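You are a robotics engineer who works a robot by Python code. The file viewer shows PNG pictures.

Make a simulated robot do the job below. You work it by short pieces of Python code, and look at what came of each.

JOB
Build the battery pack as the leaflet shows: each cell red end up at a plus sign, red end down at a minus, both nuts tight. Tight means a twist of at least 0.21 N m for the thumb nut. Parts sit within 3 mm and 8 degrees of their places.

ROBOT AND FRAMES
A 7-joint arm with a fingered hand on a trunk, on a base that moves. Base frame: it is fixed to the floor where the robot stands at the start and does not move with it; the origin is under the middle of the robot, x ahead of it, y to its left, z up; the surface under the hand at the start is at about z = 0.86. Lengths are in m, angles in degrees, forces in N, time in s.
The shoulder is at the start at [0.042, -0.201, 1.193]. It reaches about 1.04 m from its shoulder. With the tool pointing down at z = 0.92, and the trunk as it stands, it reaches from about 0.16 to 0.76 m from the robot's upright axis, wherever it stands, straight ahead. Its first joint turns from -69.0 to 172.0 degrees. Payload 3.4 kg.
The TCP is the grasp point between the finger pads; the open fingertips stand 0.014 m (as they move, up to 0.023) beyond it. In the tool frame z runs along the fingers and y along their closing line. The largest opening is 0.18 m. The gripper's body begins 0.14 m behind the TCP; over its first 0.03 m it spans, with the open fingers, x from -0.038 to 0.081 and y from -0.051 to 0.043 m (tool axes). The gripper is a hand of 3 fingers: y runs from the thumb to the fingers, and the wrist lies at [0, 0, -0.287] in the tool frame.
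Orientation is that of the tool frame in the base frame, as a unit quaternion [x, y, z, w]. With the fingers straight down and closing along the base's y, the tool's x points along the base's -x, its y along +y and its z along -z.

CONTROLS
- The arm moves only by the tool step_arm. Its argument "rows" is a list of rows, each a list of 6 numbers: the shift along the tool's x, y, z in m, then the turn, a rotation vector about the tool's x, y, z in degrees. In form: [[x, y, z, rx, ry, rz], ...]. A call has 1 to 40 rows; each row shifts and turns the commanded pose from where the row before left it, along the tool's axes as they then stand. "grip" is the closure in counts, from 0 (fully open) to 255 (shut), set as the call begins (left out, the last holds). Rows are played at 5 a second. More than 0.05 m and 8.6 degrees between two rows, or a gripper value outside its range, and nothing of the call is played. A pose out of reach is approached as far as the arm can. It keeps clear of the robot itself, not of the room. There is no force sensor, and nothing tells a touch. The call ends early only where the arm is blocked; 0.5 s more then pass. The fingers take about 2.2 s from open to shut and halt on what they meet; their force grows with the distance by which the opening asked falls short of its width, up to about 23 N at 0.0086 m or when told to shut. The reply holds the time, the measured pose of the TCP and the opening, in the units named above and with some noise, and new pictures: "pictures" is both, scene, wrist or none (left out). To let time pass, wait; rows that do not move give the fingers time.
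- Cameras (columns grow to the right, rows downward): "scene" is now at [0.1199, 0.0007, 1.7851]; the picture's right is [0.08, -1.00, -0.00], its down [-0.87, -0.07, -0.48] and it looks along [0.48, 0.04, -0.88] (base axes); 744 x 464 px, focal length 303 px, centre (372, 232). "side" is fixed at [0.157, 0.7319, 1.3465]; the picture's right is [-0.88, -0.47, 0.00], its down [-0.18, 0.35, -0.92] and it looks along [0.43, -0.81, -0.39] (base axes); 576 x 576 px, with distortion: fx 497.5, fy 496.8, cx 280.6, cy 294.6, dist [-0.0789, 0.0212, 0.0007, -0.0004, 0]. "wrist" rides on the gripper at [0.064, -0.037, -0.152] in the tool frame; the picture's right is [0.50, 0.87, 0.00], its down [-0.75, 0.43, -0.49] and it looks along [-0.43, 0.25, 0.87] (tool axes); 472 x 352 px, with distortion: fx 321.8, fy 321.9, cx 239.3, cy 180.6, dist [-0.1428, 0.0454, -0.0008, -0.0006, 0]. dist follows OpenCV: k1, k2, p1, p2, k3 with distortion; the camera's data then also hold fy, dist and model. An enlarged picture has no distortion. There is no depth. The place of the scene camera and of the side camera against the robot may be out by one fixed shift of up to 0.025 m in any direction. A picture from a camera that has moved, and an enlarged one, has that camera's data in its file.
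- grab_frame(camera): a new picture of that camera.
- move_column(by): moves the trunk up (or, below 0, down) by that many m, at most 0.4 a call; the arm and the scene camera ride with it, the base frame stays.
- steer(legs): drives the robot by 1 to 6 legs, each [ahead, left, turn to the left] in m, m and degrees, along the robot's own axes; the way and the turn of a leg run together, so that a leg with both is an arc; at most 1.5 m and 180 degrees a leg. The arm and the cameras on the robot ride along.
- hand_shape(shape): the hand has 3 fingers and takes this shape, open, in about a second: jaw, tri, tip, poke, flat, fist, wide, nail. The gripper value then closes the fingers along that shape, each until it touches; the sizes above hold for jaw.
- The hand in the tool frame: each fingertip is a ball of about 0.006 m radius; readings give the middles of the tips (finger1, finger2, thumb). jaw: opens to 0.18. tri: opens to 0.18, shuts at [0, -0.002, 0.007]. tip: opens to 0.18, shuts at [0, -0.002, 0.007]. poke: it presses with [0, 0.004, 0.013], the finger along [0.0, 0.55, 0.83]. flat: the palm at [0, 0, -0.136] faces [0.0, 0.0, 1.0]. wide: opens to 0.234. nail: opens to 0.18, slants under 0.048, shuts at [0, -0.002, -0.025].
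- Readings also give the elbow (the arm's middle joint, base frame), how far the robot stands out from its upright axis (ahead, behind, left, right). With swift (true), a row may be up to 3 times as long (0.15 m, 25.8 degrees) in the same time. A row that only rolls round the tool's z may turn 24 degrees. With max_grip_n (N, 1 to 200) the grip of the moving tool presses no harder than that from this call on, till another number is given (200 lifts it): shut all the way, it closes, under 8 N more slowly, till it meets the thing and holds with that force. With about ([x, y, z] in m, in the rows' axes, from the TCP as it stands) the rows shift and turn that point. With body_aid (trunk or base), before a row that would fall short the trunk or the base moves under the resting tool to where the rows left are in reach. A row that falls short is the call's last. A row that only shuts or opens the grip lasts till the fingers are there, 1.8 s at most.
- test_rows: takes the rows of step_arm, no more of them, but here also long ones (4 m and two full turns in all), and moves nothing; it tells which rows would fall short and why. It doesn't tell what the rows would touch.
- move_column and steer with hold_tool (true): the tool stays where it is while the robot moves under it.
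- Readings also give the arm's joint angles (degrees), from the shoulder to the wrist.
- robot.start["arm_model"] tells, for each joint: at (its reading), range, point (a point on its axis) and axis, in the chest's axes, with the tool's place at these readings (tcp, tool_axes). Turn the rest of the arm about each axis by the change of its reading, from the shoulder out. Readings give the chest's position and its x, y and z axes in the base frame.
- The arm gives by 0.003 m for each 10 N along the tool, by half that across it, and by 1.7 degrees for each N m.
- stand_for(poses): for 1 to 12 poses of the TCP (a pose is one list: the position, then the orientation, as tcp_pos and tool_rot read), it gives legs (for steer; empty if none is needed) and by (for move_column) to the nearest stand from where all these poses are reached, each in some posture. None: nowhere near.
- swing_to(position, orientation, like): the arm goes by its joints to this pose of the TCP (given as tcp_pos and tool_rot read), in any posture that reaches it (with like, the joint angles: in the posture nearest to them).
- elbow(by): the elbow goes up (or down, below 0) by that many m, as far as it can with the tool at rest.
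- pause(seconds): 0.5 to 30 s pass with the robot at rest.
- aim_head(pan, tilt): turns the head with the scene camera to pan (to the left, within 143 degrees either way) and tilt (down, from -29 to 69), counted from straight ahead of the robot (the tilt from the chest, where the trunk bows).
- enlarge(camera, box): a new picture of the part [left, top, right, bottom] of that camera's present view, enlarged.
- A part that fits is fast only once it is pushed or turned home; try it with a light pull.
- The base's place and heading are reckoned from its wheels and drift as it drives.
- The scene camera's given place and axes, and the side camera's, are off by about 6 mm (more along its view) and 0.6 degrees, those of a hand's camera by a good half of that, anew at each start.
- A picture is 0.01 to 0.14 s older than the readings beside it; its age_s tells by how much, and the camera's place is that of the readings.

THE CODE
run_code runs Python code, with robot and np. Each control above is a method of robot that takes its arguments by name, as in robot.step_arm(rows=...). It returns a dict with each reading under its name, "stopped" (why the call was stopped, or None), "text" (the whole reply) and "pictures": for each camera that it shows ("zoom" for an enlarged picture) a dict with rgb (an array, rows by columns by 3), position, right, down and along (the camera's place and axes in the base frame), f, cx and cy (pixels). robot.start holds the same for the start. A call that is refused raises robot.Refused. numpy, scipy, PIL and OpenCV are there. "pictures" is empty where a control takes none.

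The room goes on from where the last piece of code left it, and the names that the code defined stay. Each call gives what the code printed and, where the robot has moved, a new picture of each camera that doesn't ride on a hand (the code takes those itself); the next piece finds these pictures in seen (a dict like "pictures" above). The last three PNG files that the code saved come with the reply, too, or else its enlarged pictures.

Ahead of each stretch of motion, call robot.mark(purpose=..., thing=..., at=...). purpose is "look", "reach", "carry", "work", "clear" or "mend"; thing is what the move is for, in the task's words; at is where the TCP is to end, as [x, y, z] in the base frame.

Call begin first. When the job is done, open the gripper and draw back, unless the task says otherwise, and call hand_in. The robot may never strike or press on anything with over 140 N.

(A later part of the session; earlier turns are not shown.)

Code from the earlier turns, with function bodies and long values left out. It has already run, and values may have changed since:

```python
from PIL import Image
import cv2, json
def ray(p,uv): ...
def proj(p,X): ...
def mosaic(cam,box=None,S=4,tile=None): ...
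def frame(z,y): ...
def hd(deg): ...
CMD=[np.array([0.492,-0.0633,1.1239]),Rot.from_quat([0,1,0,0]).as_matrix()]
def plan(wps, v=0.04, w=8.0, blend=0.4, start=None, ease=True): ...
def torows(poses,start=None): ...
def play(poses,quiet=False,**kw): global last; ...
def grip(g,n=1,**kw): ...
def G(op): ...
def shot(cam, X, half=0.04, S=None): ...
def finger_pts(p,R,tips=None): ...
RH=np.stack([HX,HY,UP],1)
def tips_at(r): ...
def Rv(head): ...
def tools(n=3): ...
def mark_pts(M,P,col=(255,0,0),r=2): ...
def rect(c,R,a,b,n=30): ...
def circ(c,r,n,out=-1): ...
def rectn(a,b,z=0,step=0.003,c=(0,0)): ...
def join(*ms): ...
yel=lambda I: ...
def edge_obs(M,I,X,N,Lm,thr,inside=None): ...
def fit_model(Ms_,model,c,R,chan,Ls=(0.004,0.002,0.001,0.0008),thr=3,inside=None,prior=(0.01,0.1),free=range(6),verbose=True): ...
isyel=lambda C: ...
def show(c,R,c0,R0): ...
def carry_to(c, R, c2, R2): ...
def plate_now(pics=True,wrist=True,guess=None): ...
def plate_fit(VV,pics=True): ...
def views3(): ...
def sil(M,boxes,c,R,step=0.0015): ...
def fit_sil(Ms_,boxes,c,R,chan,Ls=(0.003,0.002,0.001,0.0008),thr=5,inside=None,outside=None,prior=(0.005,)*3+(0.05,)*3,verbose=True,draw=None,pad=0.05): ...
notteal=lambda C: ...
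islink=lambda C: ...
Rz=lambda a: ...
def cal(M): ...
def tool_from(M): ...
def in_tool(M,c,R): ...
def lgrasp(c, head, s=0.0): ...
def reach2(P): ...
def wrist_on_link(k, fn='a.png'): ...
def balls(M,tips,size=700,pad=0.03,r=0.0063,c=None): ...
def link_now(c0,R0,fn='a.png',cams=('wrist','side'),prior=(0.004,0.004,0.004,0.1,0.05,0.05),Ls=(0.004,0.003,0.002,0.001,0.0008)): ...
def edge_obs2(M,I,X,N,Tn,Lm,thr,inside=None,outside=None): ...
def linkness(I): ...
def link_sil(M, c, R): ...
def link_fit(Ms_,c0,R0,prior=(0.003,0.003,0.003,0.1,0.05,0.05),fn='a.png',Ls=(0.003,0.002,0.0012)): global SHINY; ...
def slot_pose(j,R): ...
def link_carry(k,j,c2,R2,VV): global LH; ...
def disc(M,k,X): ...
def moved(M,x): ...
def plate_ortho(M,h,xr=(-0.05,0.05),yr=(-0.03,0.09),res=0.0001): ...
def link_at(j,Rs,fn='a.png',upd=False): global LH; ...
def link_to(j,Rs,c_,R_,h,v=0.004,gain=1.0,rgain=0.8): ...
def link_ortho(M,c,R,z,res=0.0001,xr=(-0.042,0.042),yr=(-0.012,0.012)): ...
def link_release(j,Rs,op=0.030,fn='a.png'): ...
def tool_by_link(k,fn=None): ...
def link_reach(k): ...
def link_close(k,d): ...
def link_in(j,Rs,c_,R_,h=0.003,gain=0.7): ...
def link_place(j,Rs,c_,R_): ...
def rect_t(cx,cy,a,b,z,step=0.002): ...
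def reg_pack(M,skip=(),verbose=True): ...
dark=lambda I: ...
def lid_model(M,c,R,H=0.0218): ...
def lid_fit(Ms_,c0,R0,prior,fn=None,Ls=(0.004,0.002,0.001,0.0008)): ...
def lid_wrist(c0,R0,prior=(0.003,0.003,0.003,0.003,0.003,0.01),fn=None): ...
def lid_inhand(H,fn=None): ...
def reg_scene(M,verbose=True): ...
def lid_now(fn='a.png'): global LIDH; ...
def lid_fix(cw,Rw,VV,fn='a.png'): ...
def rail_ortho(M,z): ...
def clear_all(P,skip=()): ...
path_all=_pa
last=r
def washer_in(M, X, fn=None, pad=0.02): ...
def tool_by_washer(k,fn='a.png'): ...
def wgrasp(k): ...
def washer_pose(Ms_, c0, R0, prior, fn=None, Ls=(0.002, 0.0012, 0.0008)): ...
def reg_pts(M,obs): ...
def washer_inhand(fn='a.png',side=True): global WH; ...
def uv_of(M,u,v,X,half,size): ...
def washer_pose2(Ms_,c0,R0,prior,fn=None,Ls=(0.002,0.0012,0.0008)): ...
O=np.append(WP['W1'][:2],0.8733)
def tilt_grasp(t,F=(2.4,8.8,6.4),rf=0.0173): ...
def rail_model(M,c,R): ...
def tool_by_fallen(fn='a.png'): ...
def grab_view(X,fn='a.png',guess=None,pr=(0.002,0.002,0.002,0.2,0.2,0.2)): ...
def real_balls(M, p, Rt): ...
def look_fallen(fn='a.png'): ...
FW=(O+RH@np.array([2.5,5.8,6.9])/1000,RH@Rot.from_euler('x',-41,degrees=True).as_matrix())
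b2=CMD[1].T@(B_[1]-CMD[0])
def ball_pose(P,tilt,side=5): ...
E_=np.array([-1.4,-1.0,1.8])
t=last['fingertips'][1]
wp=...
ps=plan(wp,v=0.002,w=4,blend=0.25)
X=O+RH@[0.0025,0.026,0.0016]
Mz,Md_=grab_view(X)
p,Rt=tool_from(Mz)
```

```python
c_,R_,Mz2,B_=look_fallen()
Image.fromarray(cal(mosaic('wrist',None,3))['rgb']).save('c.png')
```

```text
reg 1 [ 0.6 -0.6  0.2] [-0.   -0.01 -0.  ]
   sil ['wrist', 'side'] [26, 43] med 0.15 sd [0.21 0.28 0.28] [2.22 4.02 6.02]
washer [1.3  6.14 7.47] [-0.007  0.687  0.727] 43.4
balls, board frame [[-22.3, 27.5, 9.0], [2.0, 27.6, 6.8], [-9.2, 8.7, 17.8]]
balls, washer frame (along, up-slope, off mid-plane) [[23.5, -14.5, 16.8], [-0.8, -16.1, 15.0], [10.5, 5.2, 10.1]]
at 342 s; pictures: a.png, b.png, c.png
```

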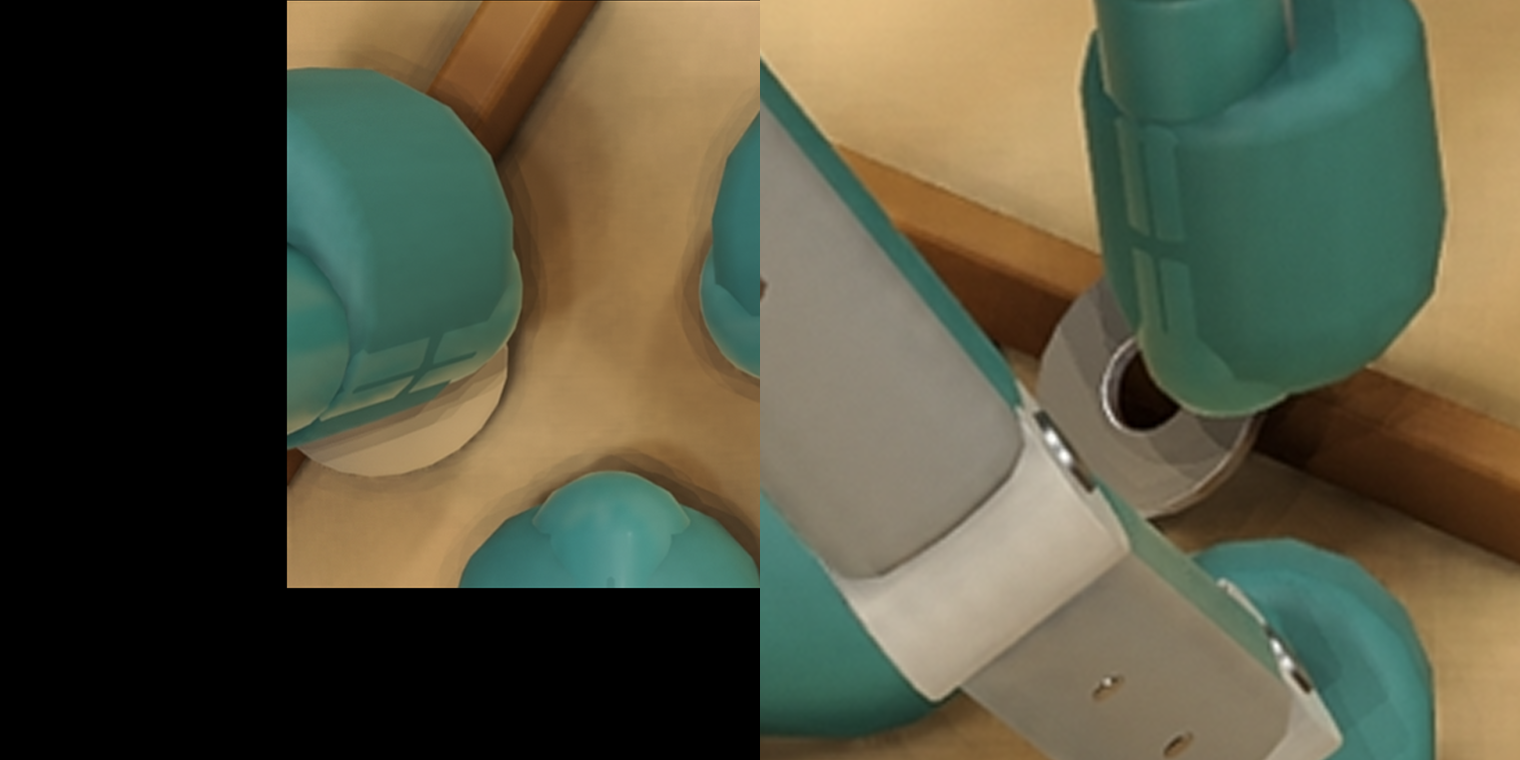

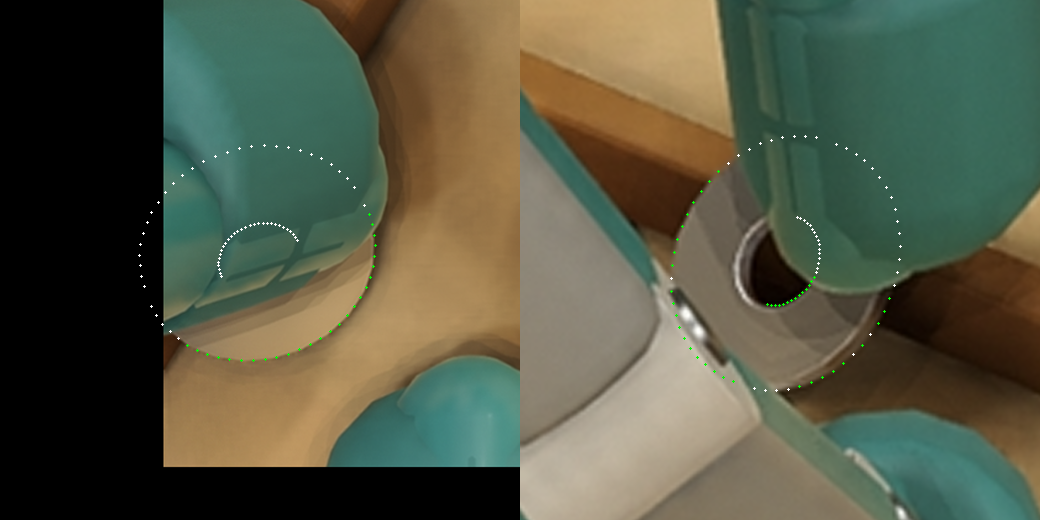

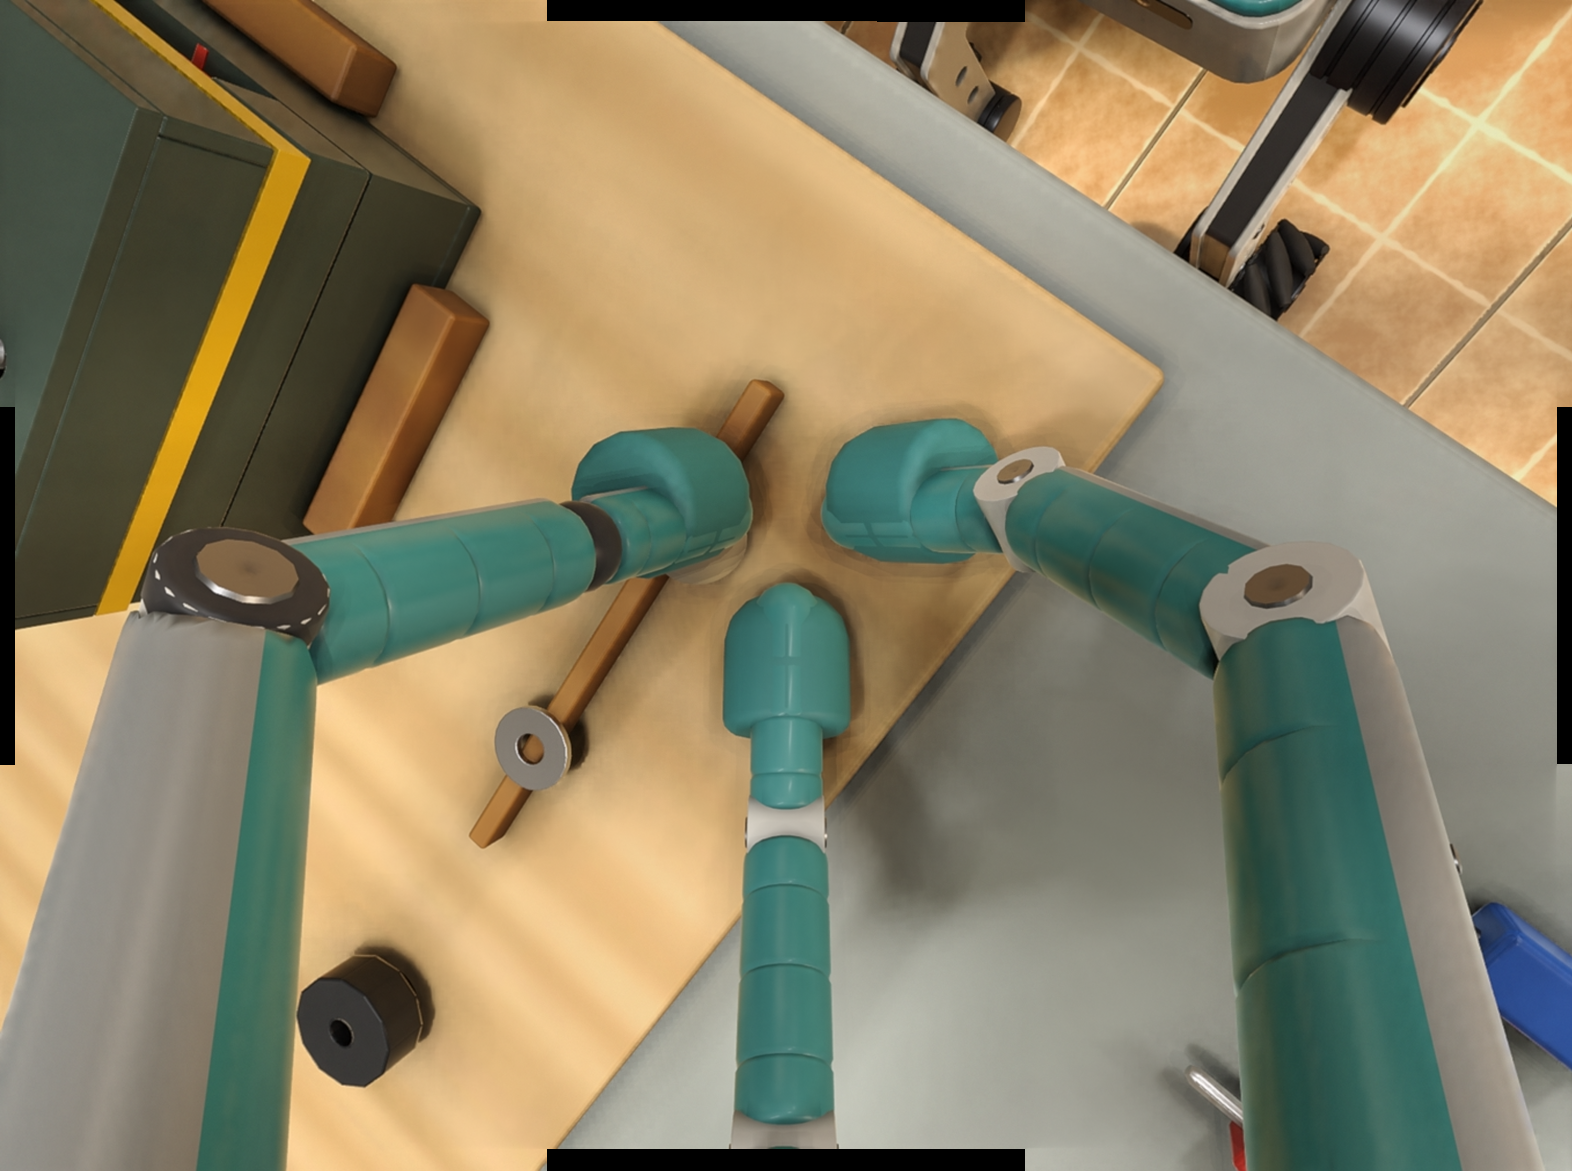

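```python
p,Rt=tools(8); bt=np.array([0.0003,-0.0144,0.0066])
print(np.round(RH.T@(p+Rt@bt-O)*1000,1), np.round(RH.T@(CMD[0]+CMD[1]@bt-O)*1000,1))
def thumb_pose(P,tilt):
    y=RH@[0,np.cos(np.radians(tilt)),-np.sin(np.radians(tilt))]; z=RH@[0,-np.sin(np.radians(tilt)),-np.cos(np.radians(tilt))]
    R=frame(z,y); return (O+RH@np.array(P,float)/1000-R@bt,R)
E_=np.array([0.5,0.0,0.8])
wp=[thumb_pose(np.array([-8,2,22.5])-E_,12),thumb_pose(np.array([-2,-10.5,21])-E_,-2),thumb_pose(np.array([2,-10.5,15.6])-E_,-4)]
ps=plan(wp,v=0.008,w=6,blend=0.4)
wc,wn=FW[0],FW[1][:,2]
def d_washer(X):
    d=X-(wc-wn*0.0008); h=d@wn; r=np.linalg.norm(d-np.outer(h,wn),axis=1); return np.hypot(np.maximum(r-0.009,0),np.maximum(abs(h)-0.0008,0))
for p,R in ps:
    Bs=np.array([p+RH@E_/1000+R@[t[0],t[1],0.0066] for t in last['fingertips']]); print(np.round((Bs-O)@RH*1000,1).tolist(), np.round((d_washer(Bs)-0.0063)*1000,1))
print(path_all(ps,0.0137,0.0))
print(robot.test_rows(rows=torows(ps))['text'][:300])
```

```text
[-9.9  8.8 17.9] [-10.1   8.7  16.5]
[[-20.9, 27.3, 9.6], [2.0, 26.8, 8.2], [-9.4, 7.4, 18.2]] [18.3  9.6  4.2]
[[-20.1, 25.8, 13.0], [2.9, 25.3, 12.2], [-8.8, 5.1, 20.0]] [17.7 10.6  4.6]
[[-19.1, 23.8, 16.3], [3.9, 23.3, 16.1], [-8.0, 2.5, 21.5]] [17.1 12.1  5. ]
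[[-17.3, 20.4, 18.8], [5.7, 19.8, 18.8], [-6.4, -1.3, 22.0]] [15.3 11.9  4.7]
[[-14.9, 15.6, 20.4], [8.1, 15.0, 20.4], [-4.0, -6.4, 21.5]] [12.4 10.   4.9]
[[-11.3, 11.5, 19.9], [11.7, 10.9, 19.9], [-0.4, -10.5, 18.9]] [8.3 6.9 5.1]
[[-8.9, 11.4, 17.1], [14.1, 10.8, 17.1], [2.0, -10.5, 15.6]] [5.4 5.1 3.1]
{'pack': 10.1, 'rail': 3.3, 'board': -0.1}
every row is in reach
fingertips at the last pose, as now bent (base frame): [[0.517, 0.27, 0.89], [0.541, 0.269, 0.89], [0.528, 0.249, 0.889]]
at 342 s; pictures: scene, side
```

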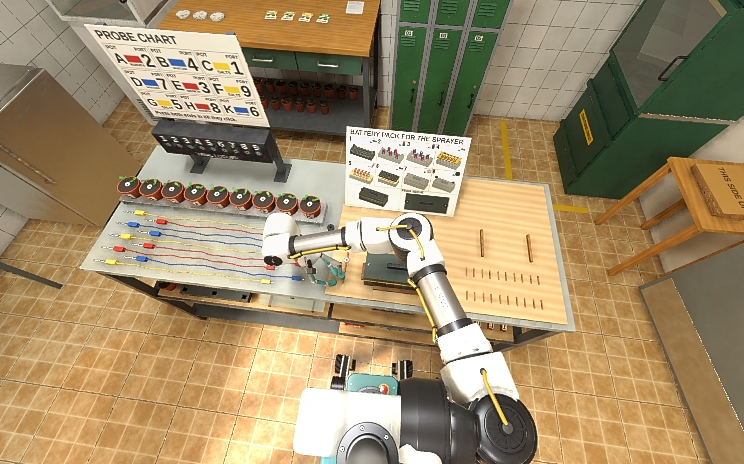

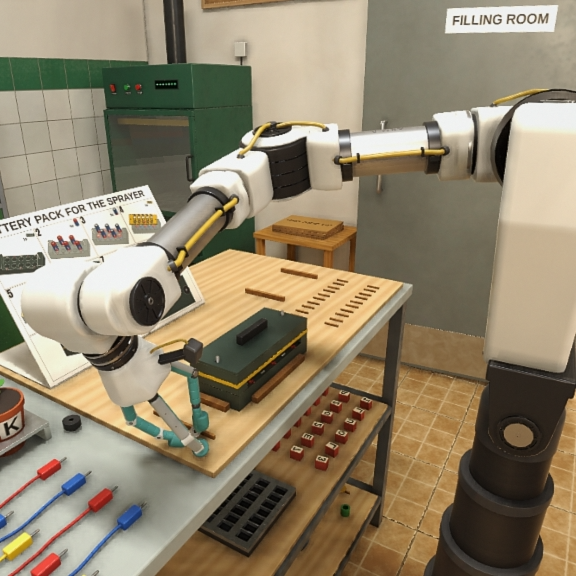

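```python
wp=[thumb_pose(np.array([-8,2,22.5])-E_,13),thumb_pose(np.array([-2,-10.5,21])-E_,2),thumb_pose(np.array([2,-10.5,15.6])-E_,0)]
ps=plan(wp,v=0.008,w=6,blend=0.4); print(path_all(ps,0.0137,0.0))
robot.mark(purpose='mend',thing='washer',at=[float(x) for x in np.round(ps[-1][0],4)])
play(ps)
c_,R_,Mz2,B_=look_fallen()
p,Rt=tools(8); print(np.round(RH.T@(p+Rt@bt-O)*1000,1), np.round(RH.T@(CMD[0]+CMD[1]@bt-O)*1000,1))
```

```text
{'pack': 15.4, 'rail': 3.3, 'board': -0.2}
t 343.5 rows 7 tcp [0.5272 0.261  0.8967] err mm [-4.6 -1.7  2. ] deg [0.35 0.33 0.21] open 0.016 q [87.1, 9.6, -101.0, 112.8, 81.9, -80.5, 16.8]
   reg 1 [-0.5  0.9 -0.1] [0. 0. 0.]
   sil ['wrist', 'side'] [77, 33] med 0.11 sd [0.09 0.05 0.13] [0.74 3.35 3.04]
washer [1.63 6.12 7.32] [0.007 0.66  0.751] 41.3
balls, board frame [[-10.3, 10.6, 16.2], [14.5, 11.0, 16.0], [2.0, -10.5, 15.9]]
balls, washer frame (along, up-slope, off mid-plane) [[12.0, 2.5, 10.4], [-12.8, 2.1, 10.6], [-0.4, 18.2, -3.7]]
[  2.4 -12.1  16. ] [  1.5 -10.5  14.8]
at 344 s; pictures: scene, side, a.png, b.png
```

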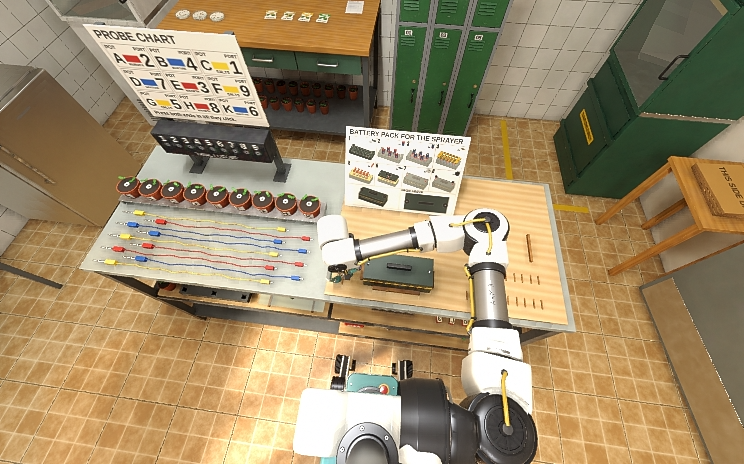

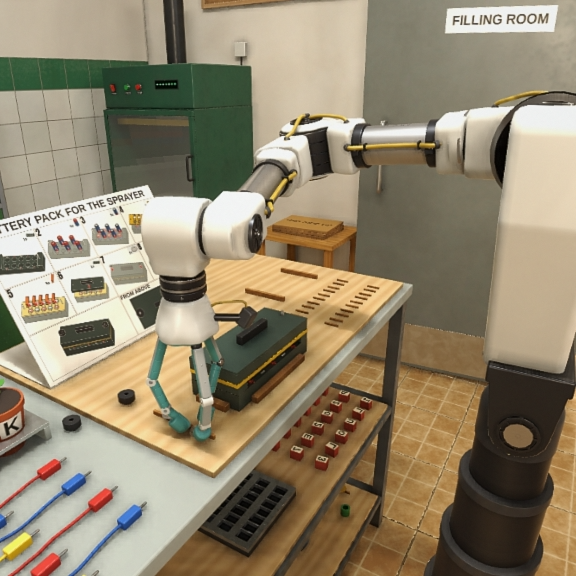

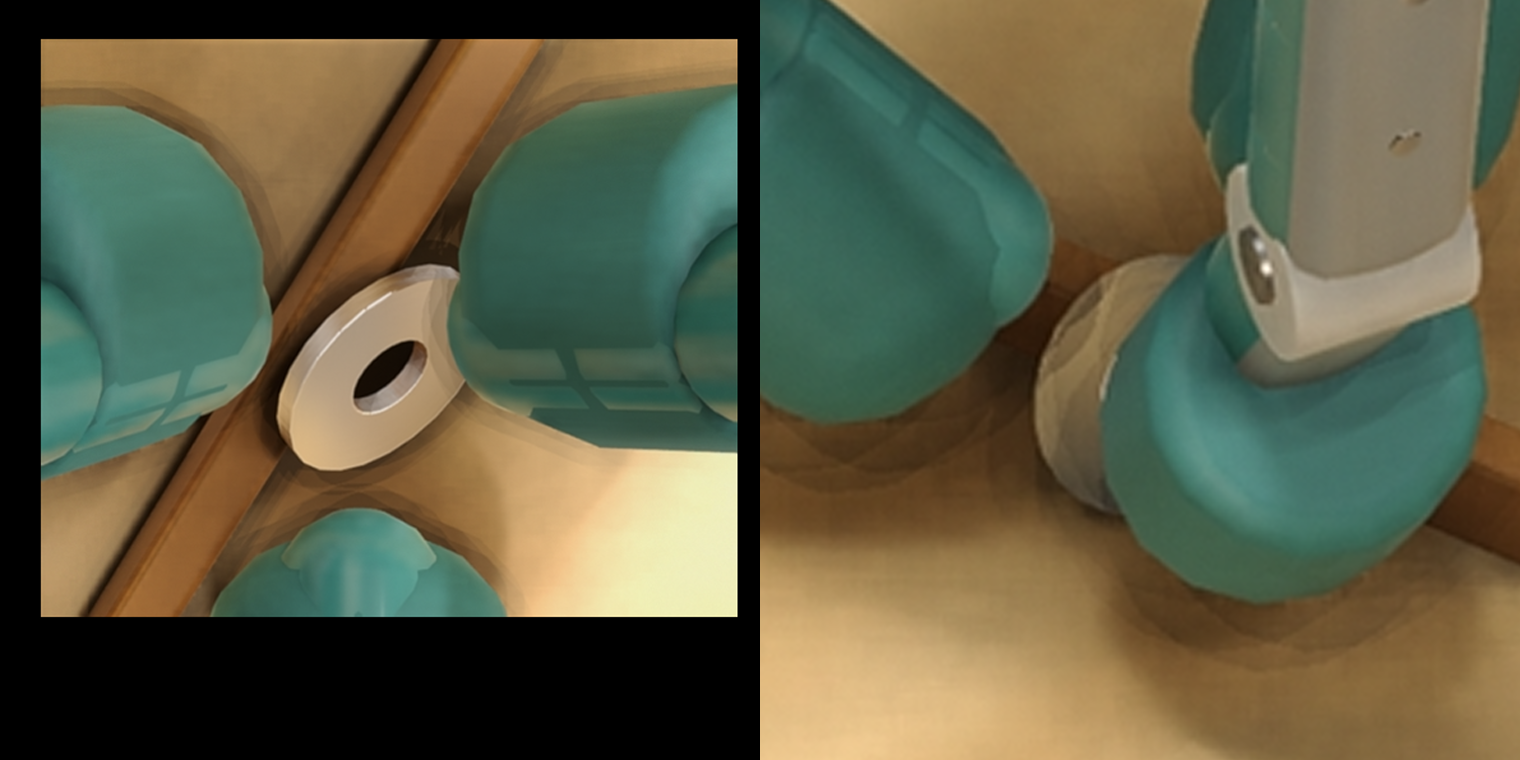

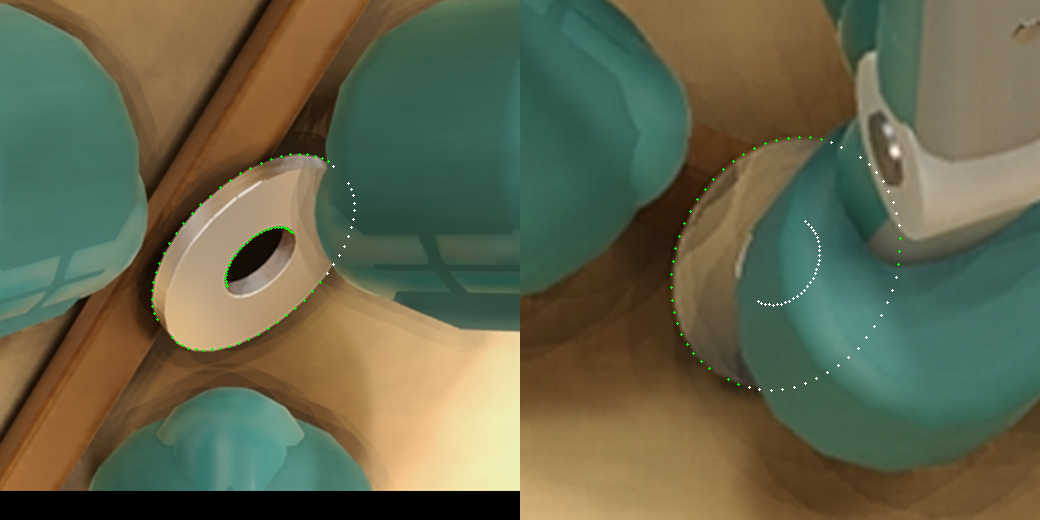

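```python
E_=np.array([0.5,0.3,1.0])
wp=[thumb_pose(np.array([1.7,-6.5,14.7])-E_,0),thumb_pose(np.array([1.7,4.5,14.6])-E_,-1),thumb_pose(np.array([1.7,9.5,13.0])-E_,-2),thumb_pose(np.array([1.7,12.5,9.5])-E_,-3),thumb_pose(np.array([1.7,14,7.6])-E_,-4)]
ps=plan(wp,v=0.003,w=6,blend=0.3); print(path_all(ps,0.0137,RH@E_/1000))
robot.mark(purpose='mend',thing='washer',at=[float(x) for x in np.round(ps[-1][0],4)])
play(ps)
X=O+RH@[0.0017,0.014,0.0016]
Mz,Md_=grab_view(X)
p,Rt=tool_from(Mz); print(np.round((real_balls(Mz,p,Rt)-O)@RH*1000,1), last['fingertips'])
```

```text
{'pack': 16.6, 'rail': -0.2, 'board': 1.0}
t 345.8 rows 10 tcp [0.5322 0.2851 0.8896] err mm [-0.5 -1.3  2.1] deg [0.14 0.33 0.1 ] open 0.0163 q [85.2, 9.0, -100.6, 111.6, 79.2, -77.6, 16.7]
   reg 1 [ 0.1 -0.4  0. ] [-0. -0. -0.]
[[-8.6 35.4  9.4]
 [16.3 35.6  9.3]
 [ 3.7 14.2  7.8]] [[0.0112, 0.0076, 0.0071], [-0.0121, 0.0072, 0.0067], [0.0003, -0.0144, 0.0068]]
at 346 s; pictures: scene, side, a.png
```

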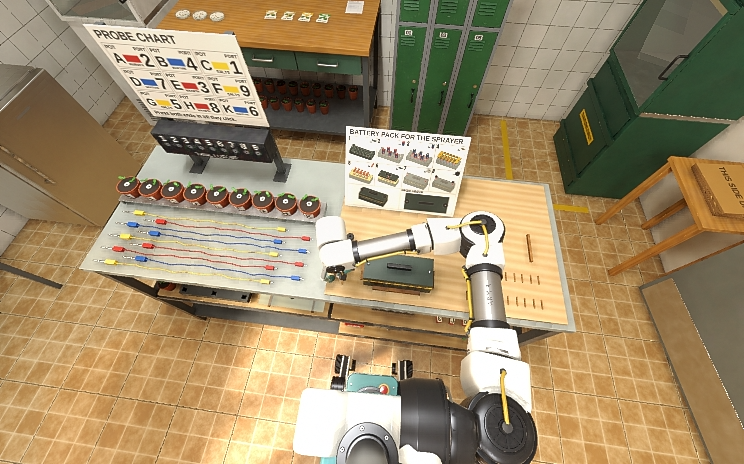

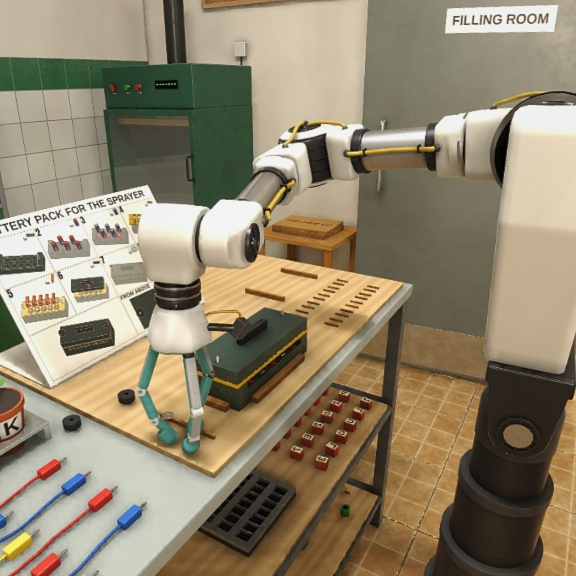

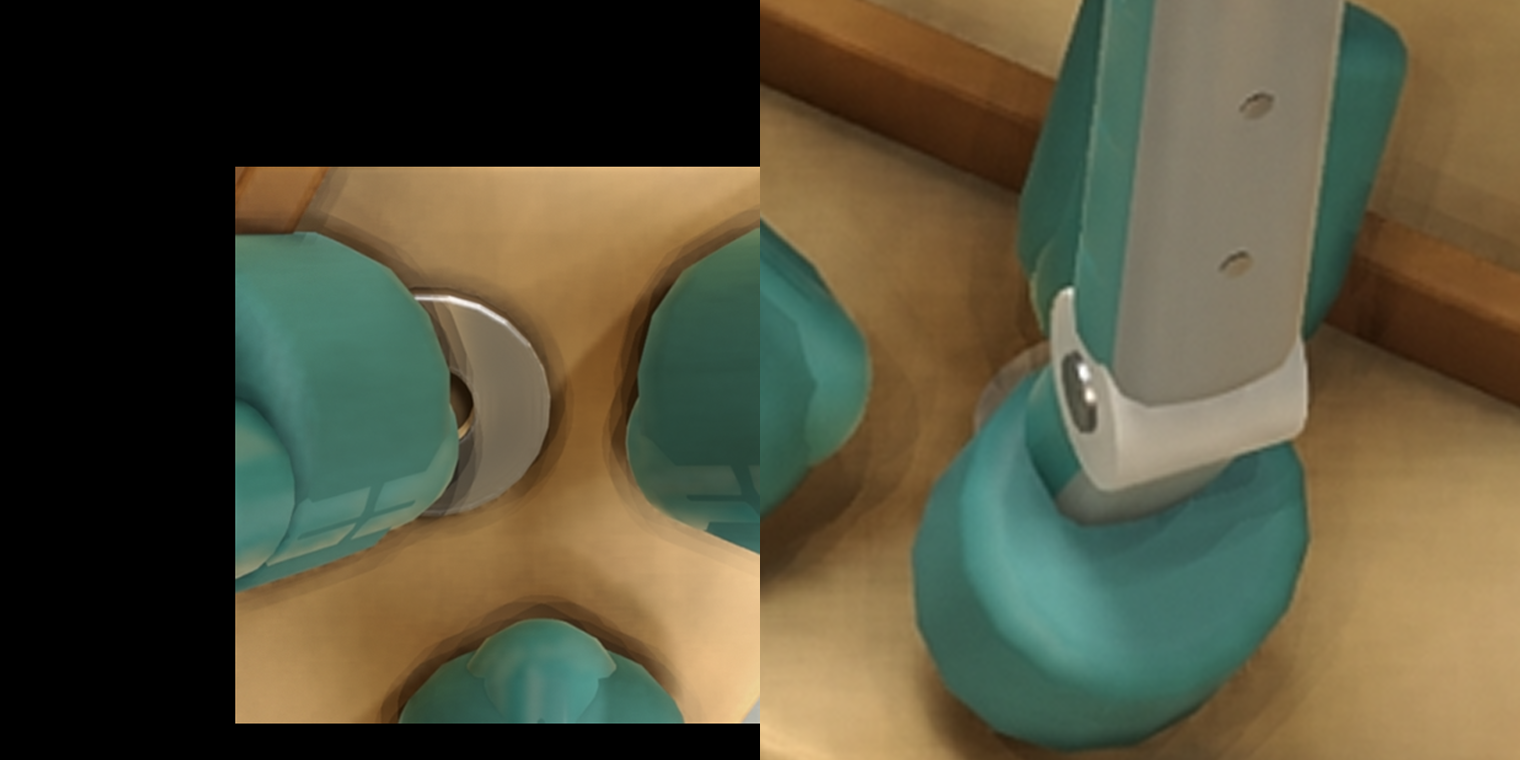

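```python
c_,R_=washer_pose2([Mz],O+RH@[0.0015,0.0165,0.0016],RH,(0.003,0.003,0.0001,0.01,0.01,0.01),fn='b.png',Ls=(0.002,0.0012,0.0008))
print(np.round(RH.T@(c_-O)*1000,1))
```

```text
   sil ['wrist'] [40] med 0.37 sd [0.13 0.1  0.1 ] [0.57 0.57 0.57]
[ 2.1 18.1  1.6]
at 346 s; pictures: b.png
```

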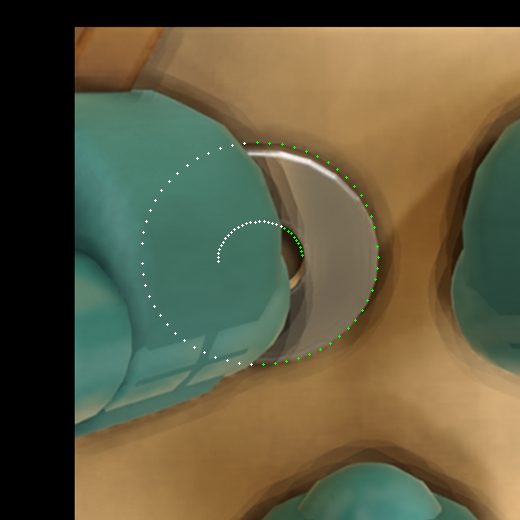

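```python
E_=np.array([2.2,0.4,1.2])
wp=[thumb_pose(np.array([2.8,17.0,6.7])-E_,-4),thumb_pose(np.array([2.5,26.5,6.5])-E_,-4)]
ps=plan(wp,v=0.003,w=6,blend=0.3)
up1=thumb_pose(np.array([2.5,26.0,13])-E_,-4)
top=(O+RH@[0.002,0.027,0.045],Rv(327.05))
ps2=plan([up1+(0.004,),top+(0.012,)],v=0.012,w=8,blend=0.4,start=ps[-1])
print(len(ps),len(ps2),path_all(ps+ps2,0.0137,RH@E_/1000))
F=finger_pts(top[0],top[1],tips_at(0.096)); print({k:round(v*1000) for k,v in clear_all(F).items()})
print(robot.test_rows(rows=torows(ps+ps2))['text'][:200])
robot.mark(purpose='mend',thing='washer',at=[float(x) for x in np.round(top[0],4)])
play(ps+ps2)
Mz,Md_=grab_view(O+RH@[0.002,0.026,0.0016])
```

```text
6 10 {'rail': 2.0, 'board': -0.1}
{'pack': 46, 'handle': 129, 'stud': 76, 'rail': 29, 'board': 32, 'nutNA': 51, 'nutNB': 127, 'leaflet': 188}
every row is in reach
fingertips at the last pose, as now bent (base frame): [[0.518, 0.279, 0.912], [0.531, 0.301, 0.912], [0.542, 0.278, 0.912]]
t 349.5 rows 16 tcp [0.531  0.285  0.9188] err mm [-2.2 -0.8  0.5] deg [0.26 0.01 0.18] open 0.0163 q [90.9, 6.0, -100.8, 110.2, 85.9, -79.8, -42.8]
   reg 1 [0.2 1.8 0.1] [ 0.01 -0.    0.  ]
at 349 s; pictures: scene, side, a.png
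```

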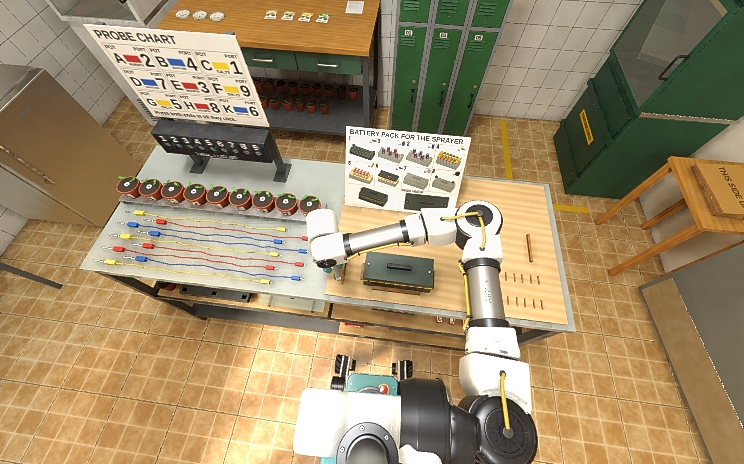

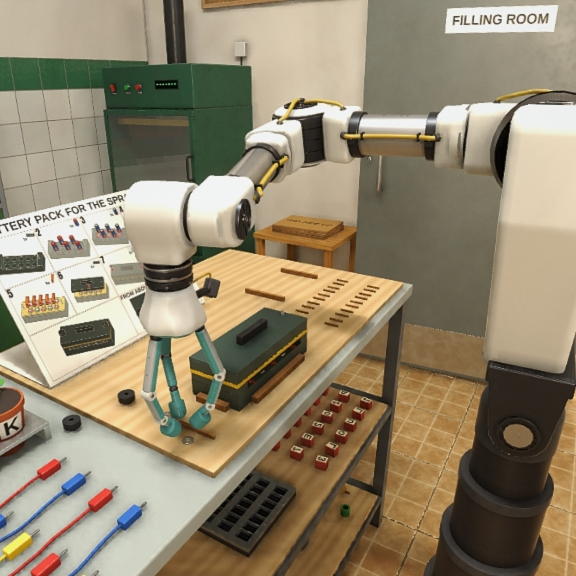

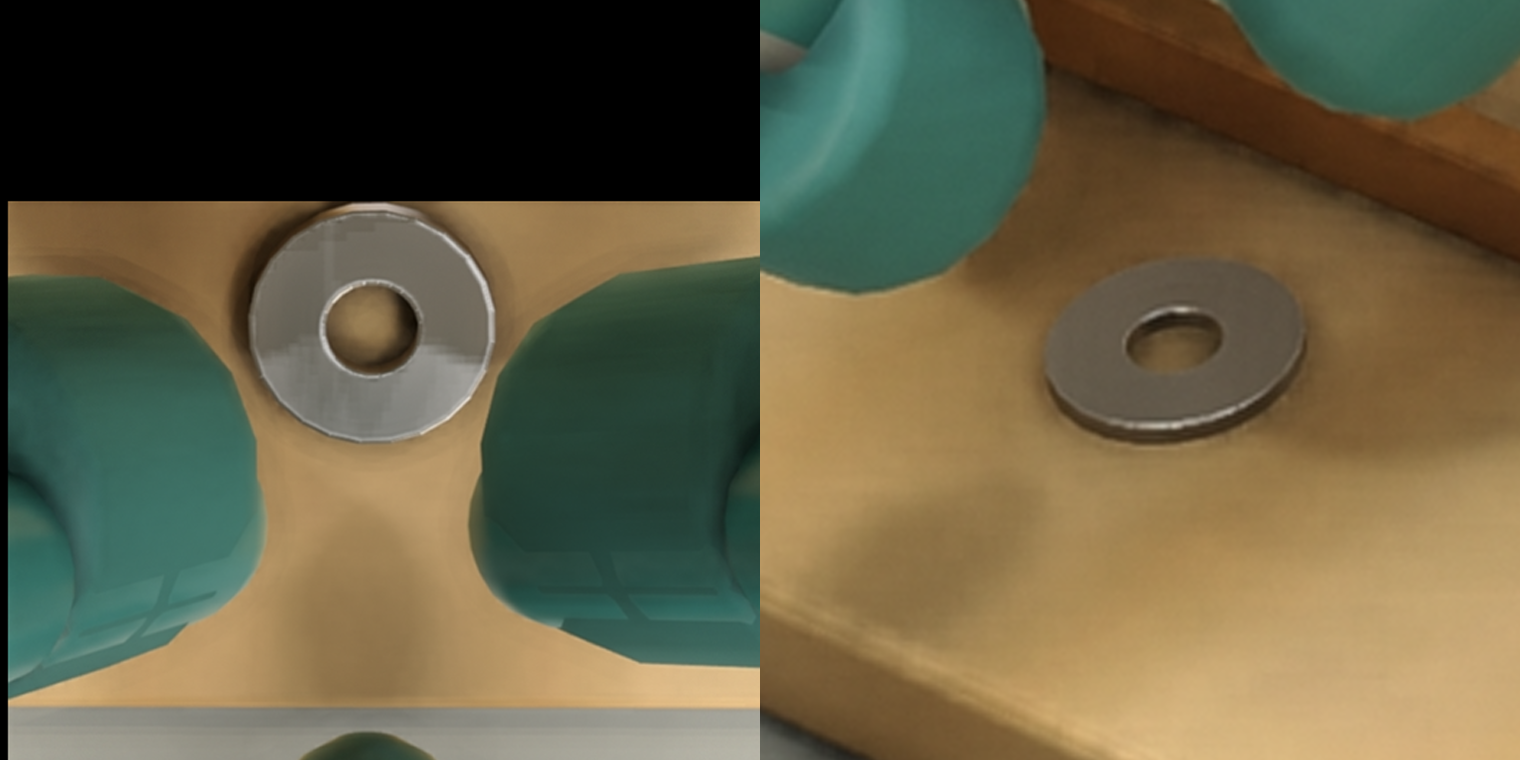

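```python
c_,R_=washer_pose2([Mz,Md_],O+RH@[0.002,0.0225,0.0016],RH,(0.003,0.003,0.0001,0.01,0.01,0.01),fn='b.png',Ls=(0.002,0.0012,0.0008))
print(np.round(RH.T@(c_-O)*1000,1)); W1=c_.copy()
robot.mark(purpose='reach',thing='washer',at=[float(W1[0]),float(W1[1]),0.89])
r=robot.hand_shape(shape='nail'); last=r; print(r['text'])
r=grip(G(0.030),max_grip_n=200); print(r['text'])
Image.fromarray(cal(mosaic('wrist',None,3))['rgb']).save('a.png')
Image.fromarray(cal(shot('side',CMD[0],0.07))['rgb']).save('c.png')
```

```text
sil ['wrist', 'side'] [76, 90] med 0.23 sd [0.05 0.05 0.05] [0.43 0.45 0.57]
[ 2.6 21.8  1.7]
time: 350.4
tcp_pos: [0.531, 0.285, 0.9189]
tool_rot: [-0.479, 0.878, 0.002, 0.001]
opening: 0.1778
shape: nail
fingertips: [[0.0794, 0.0472, 0.0085], [-0.0772, 0.0447, 0.0101], [-0.0002, -0.0941, 0.0081]]
joint angles: [90.9, 6.0, -100.8, 110.2, 85.9, -79.8, -42.7]
elbow: [0.5192, -0.0753, 1.2728]
trunk travel left (down, up): [-0.386, 0.156]
robot x, y, heading: [0.1054, 0.1339, -0.2]
stands out: [0.511, 0.279, 0.268, 0.282]
chest position: [0.1177, 0.1303, 1.2797]
chest axes: [[0.9997, -0.0015, -0.0227], [0.0015, 1.0, 0.0016], [0.0227, -0.0016, 0.9997]]
head pan, tilt: [4.7, 61.1]
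t 352.8 rows 1 tcp [0.531 0.285 0.919] err mm [-2.2 -0.8  0.7] deg [0.26 0.01 0.18] open 0.0314 q [90.9, 6.0, -100.8, 110.2, 85.9, -79.9, -42.7]
time: 352.8
tcp_pos: [0.531, 0.285, 0.919]
tool_rot: [-0.479, 0.878, 0.002, 0.001]
opening: 0.0314
shape: nail
fingertips: [[0.0184, 0.0103, -0.0247], [-0.0188, 0.0111, -0.0253], [-0.0005, -0.0209, -0.024]]
joint angles: [90.9, 6.0, -100.8, 110.2, 85.9, -79.9, -42.7]
elbow: [0.5192, -0.0753, 1.2728]
joints allow a turn about the tool's z of: [220.0, -120.0]
trunk travel left (down, up): [-0.386, 0.156]
robot x, y, heading: [0.1054, 0.1338, -0.2]
stands out: [0.508, 0.279, 0.268, 0.282]
chest position: [0.1177, 0.1303, 1.2797]
chest axes: [[0.9997, -0.0015, -0.0227], [0.0015, 1.0, 0.0016], [0.0227, -0.0016, 0.9997]]
head pan, tilt: [4.7, 61.1]
at 353 s; pictures: scene, side, b.png, a.png, c.png
```

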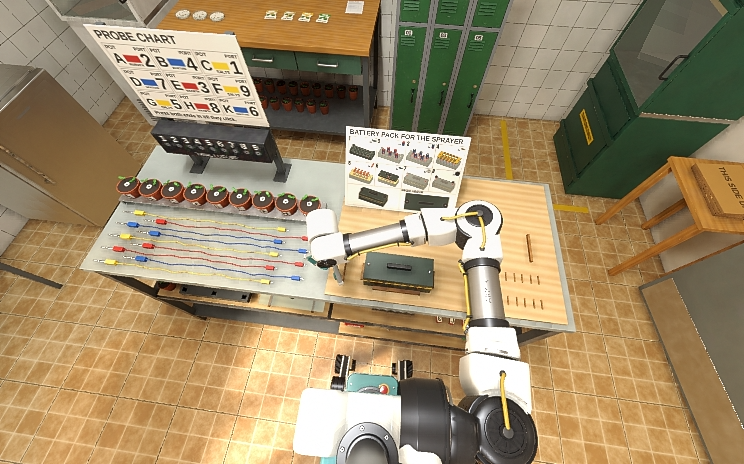

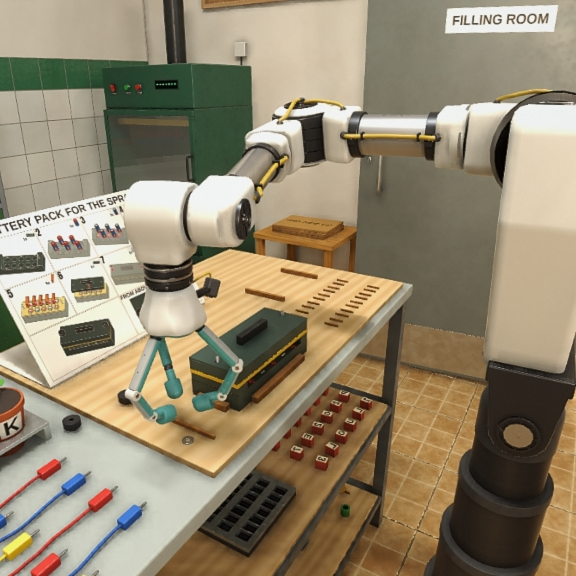

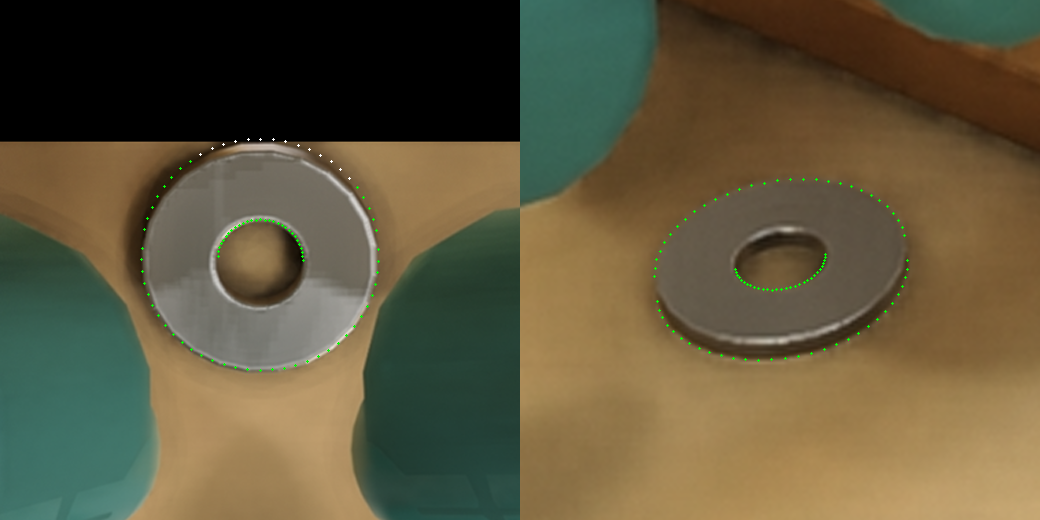

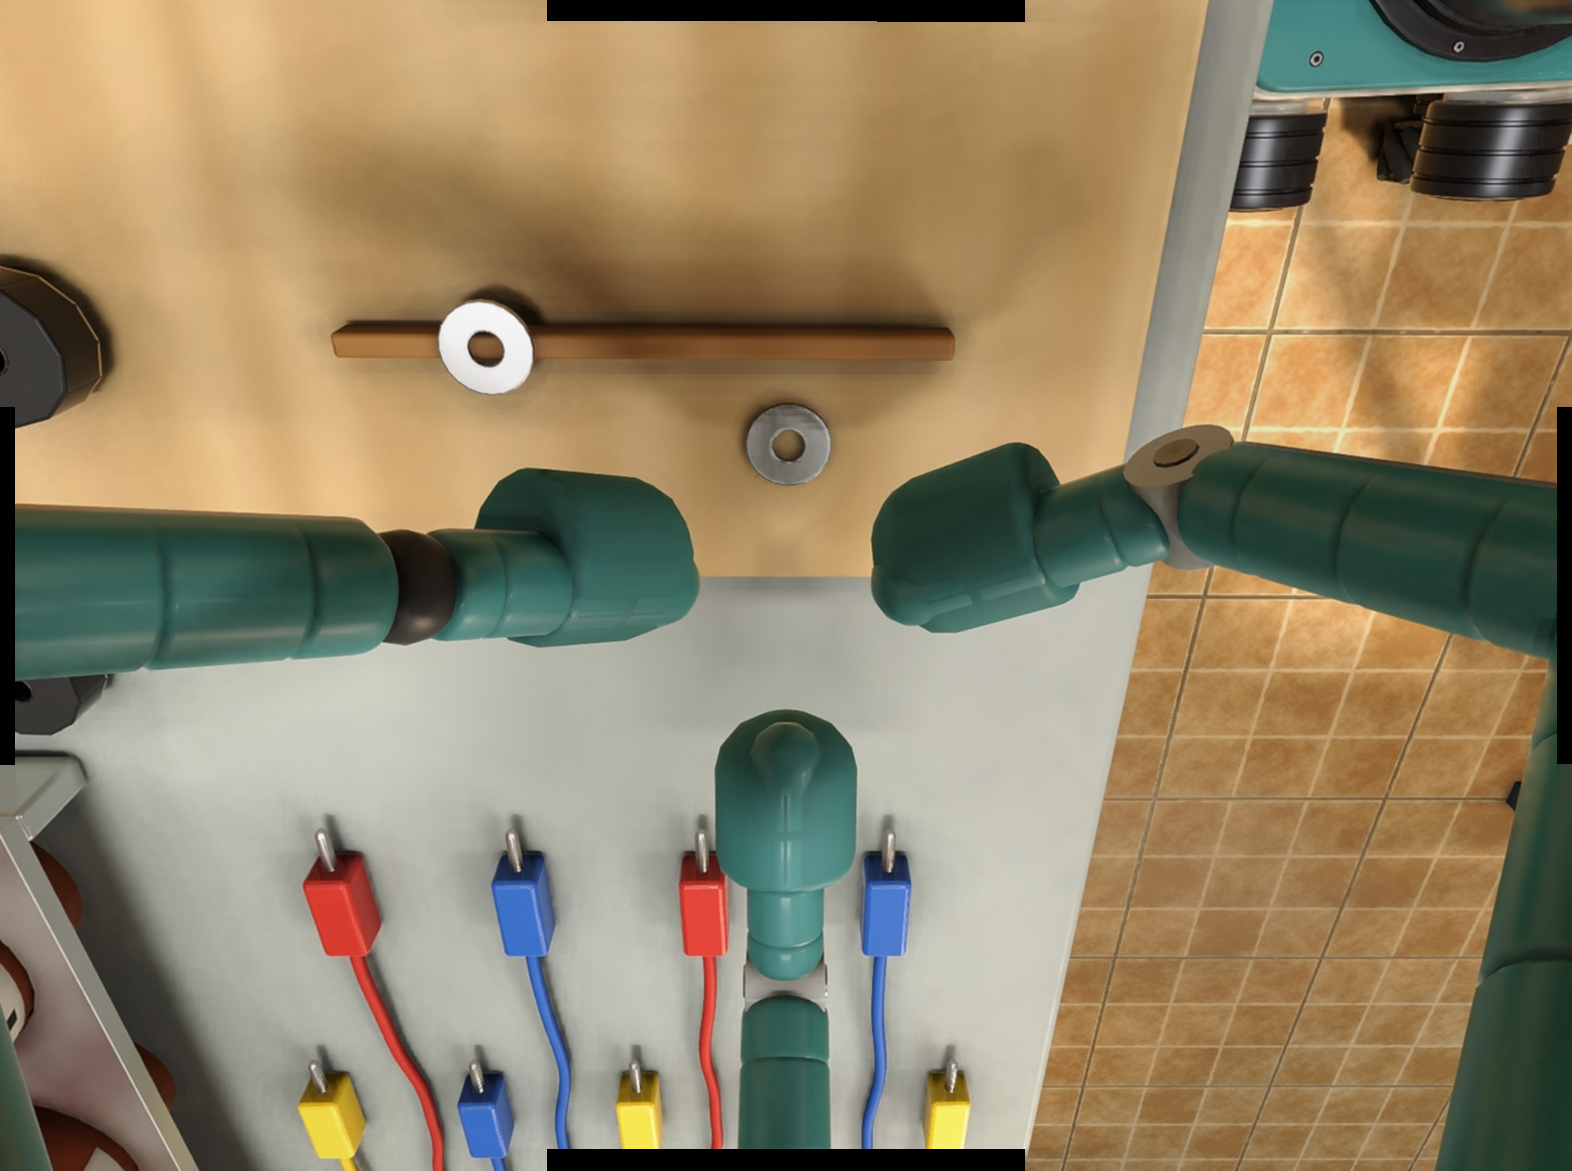

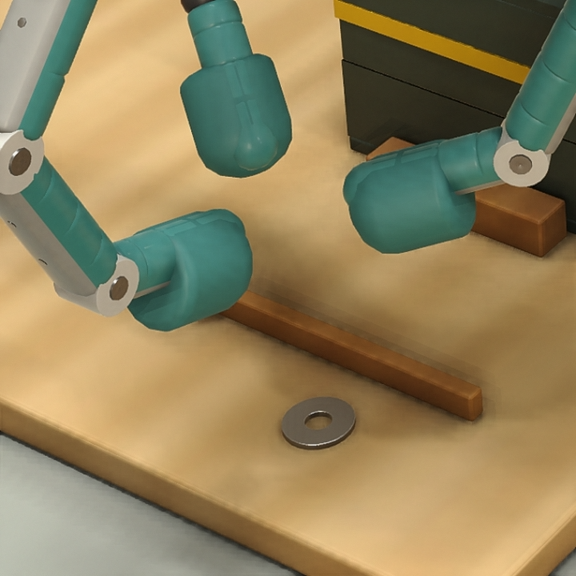

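```python
Mw=cal(mosaic('wrist',None,3)); Md_=cal(shot('side',CMD[0],0.07)); p,Rt=tools(6)
print(Md_['rgb'].shape)
def in_plane(M,uv,az,off):
    e=Rt@hd(az); n=Rt@hd(az+90); n=n*np.sign(n@(M['position']-p)); d=ray(M,np.array(uv,float)); X=M['position']+d*((p+n*off-M['position'])@n)/(d@n); return np.round([(X-p)@e*1000,(X-p)@Rt[:,2]*1000],1)
print('f1 distal pin, wrist',in_plane(Mw,(1175,453),30,0.007),'side',in_plane(Md_,(519,163),30,0.007))
print('f2 distal pin, side',in_plane(Md_,(118,287),150,0.007),'mid pin',in_plane(Md_,(20,162),150,0.008))
Z=cal(shot('side',p+Rt@[0.025,0.012,-0.025],0.03)); Z2=cal(shot('side',p+Rt@[-0.025,0.012,-0.025],0.03))
ims=[]
for M,t in ((Z,last['fingertips'][0]),(Z2,last['fingertips'][1])):
    im=M['rgb'].copy()
    for t in last['fingertips']:
        X=p+Rt@t; q=proj(M,X)[0]; cv2.circle(im,(int(q[0]),int(q[1])),int(0.0063*M['f']/np.linalg.norm(X-M['position'])),(255,255,0),1)
    ims.append(im)
Image.fromarray(np.hstack(ims)).save('a.png')
Image.fromarray(mosaic('wrist',[170,110,330,290],6)['rgb']).save('b.png')
```

```text
(576, 576, 3)
f1 distal pin, wrist [ 58.5 -38.8] side [ 57.5 -39.3]
f2 distal pin, side [ 59.2 -39.8] mid pin [ 81.7 -85.6]
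at 353 s; pictures: a.png, b.png
```

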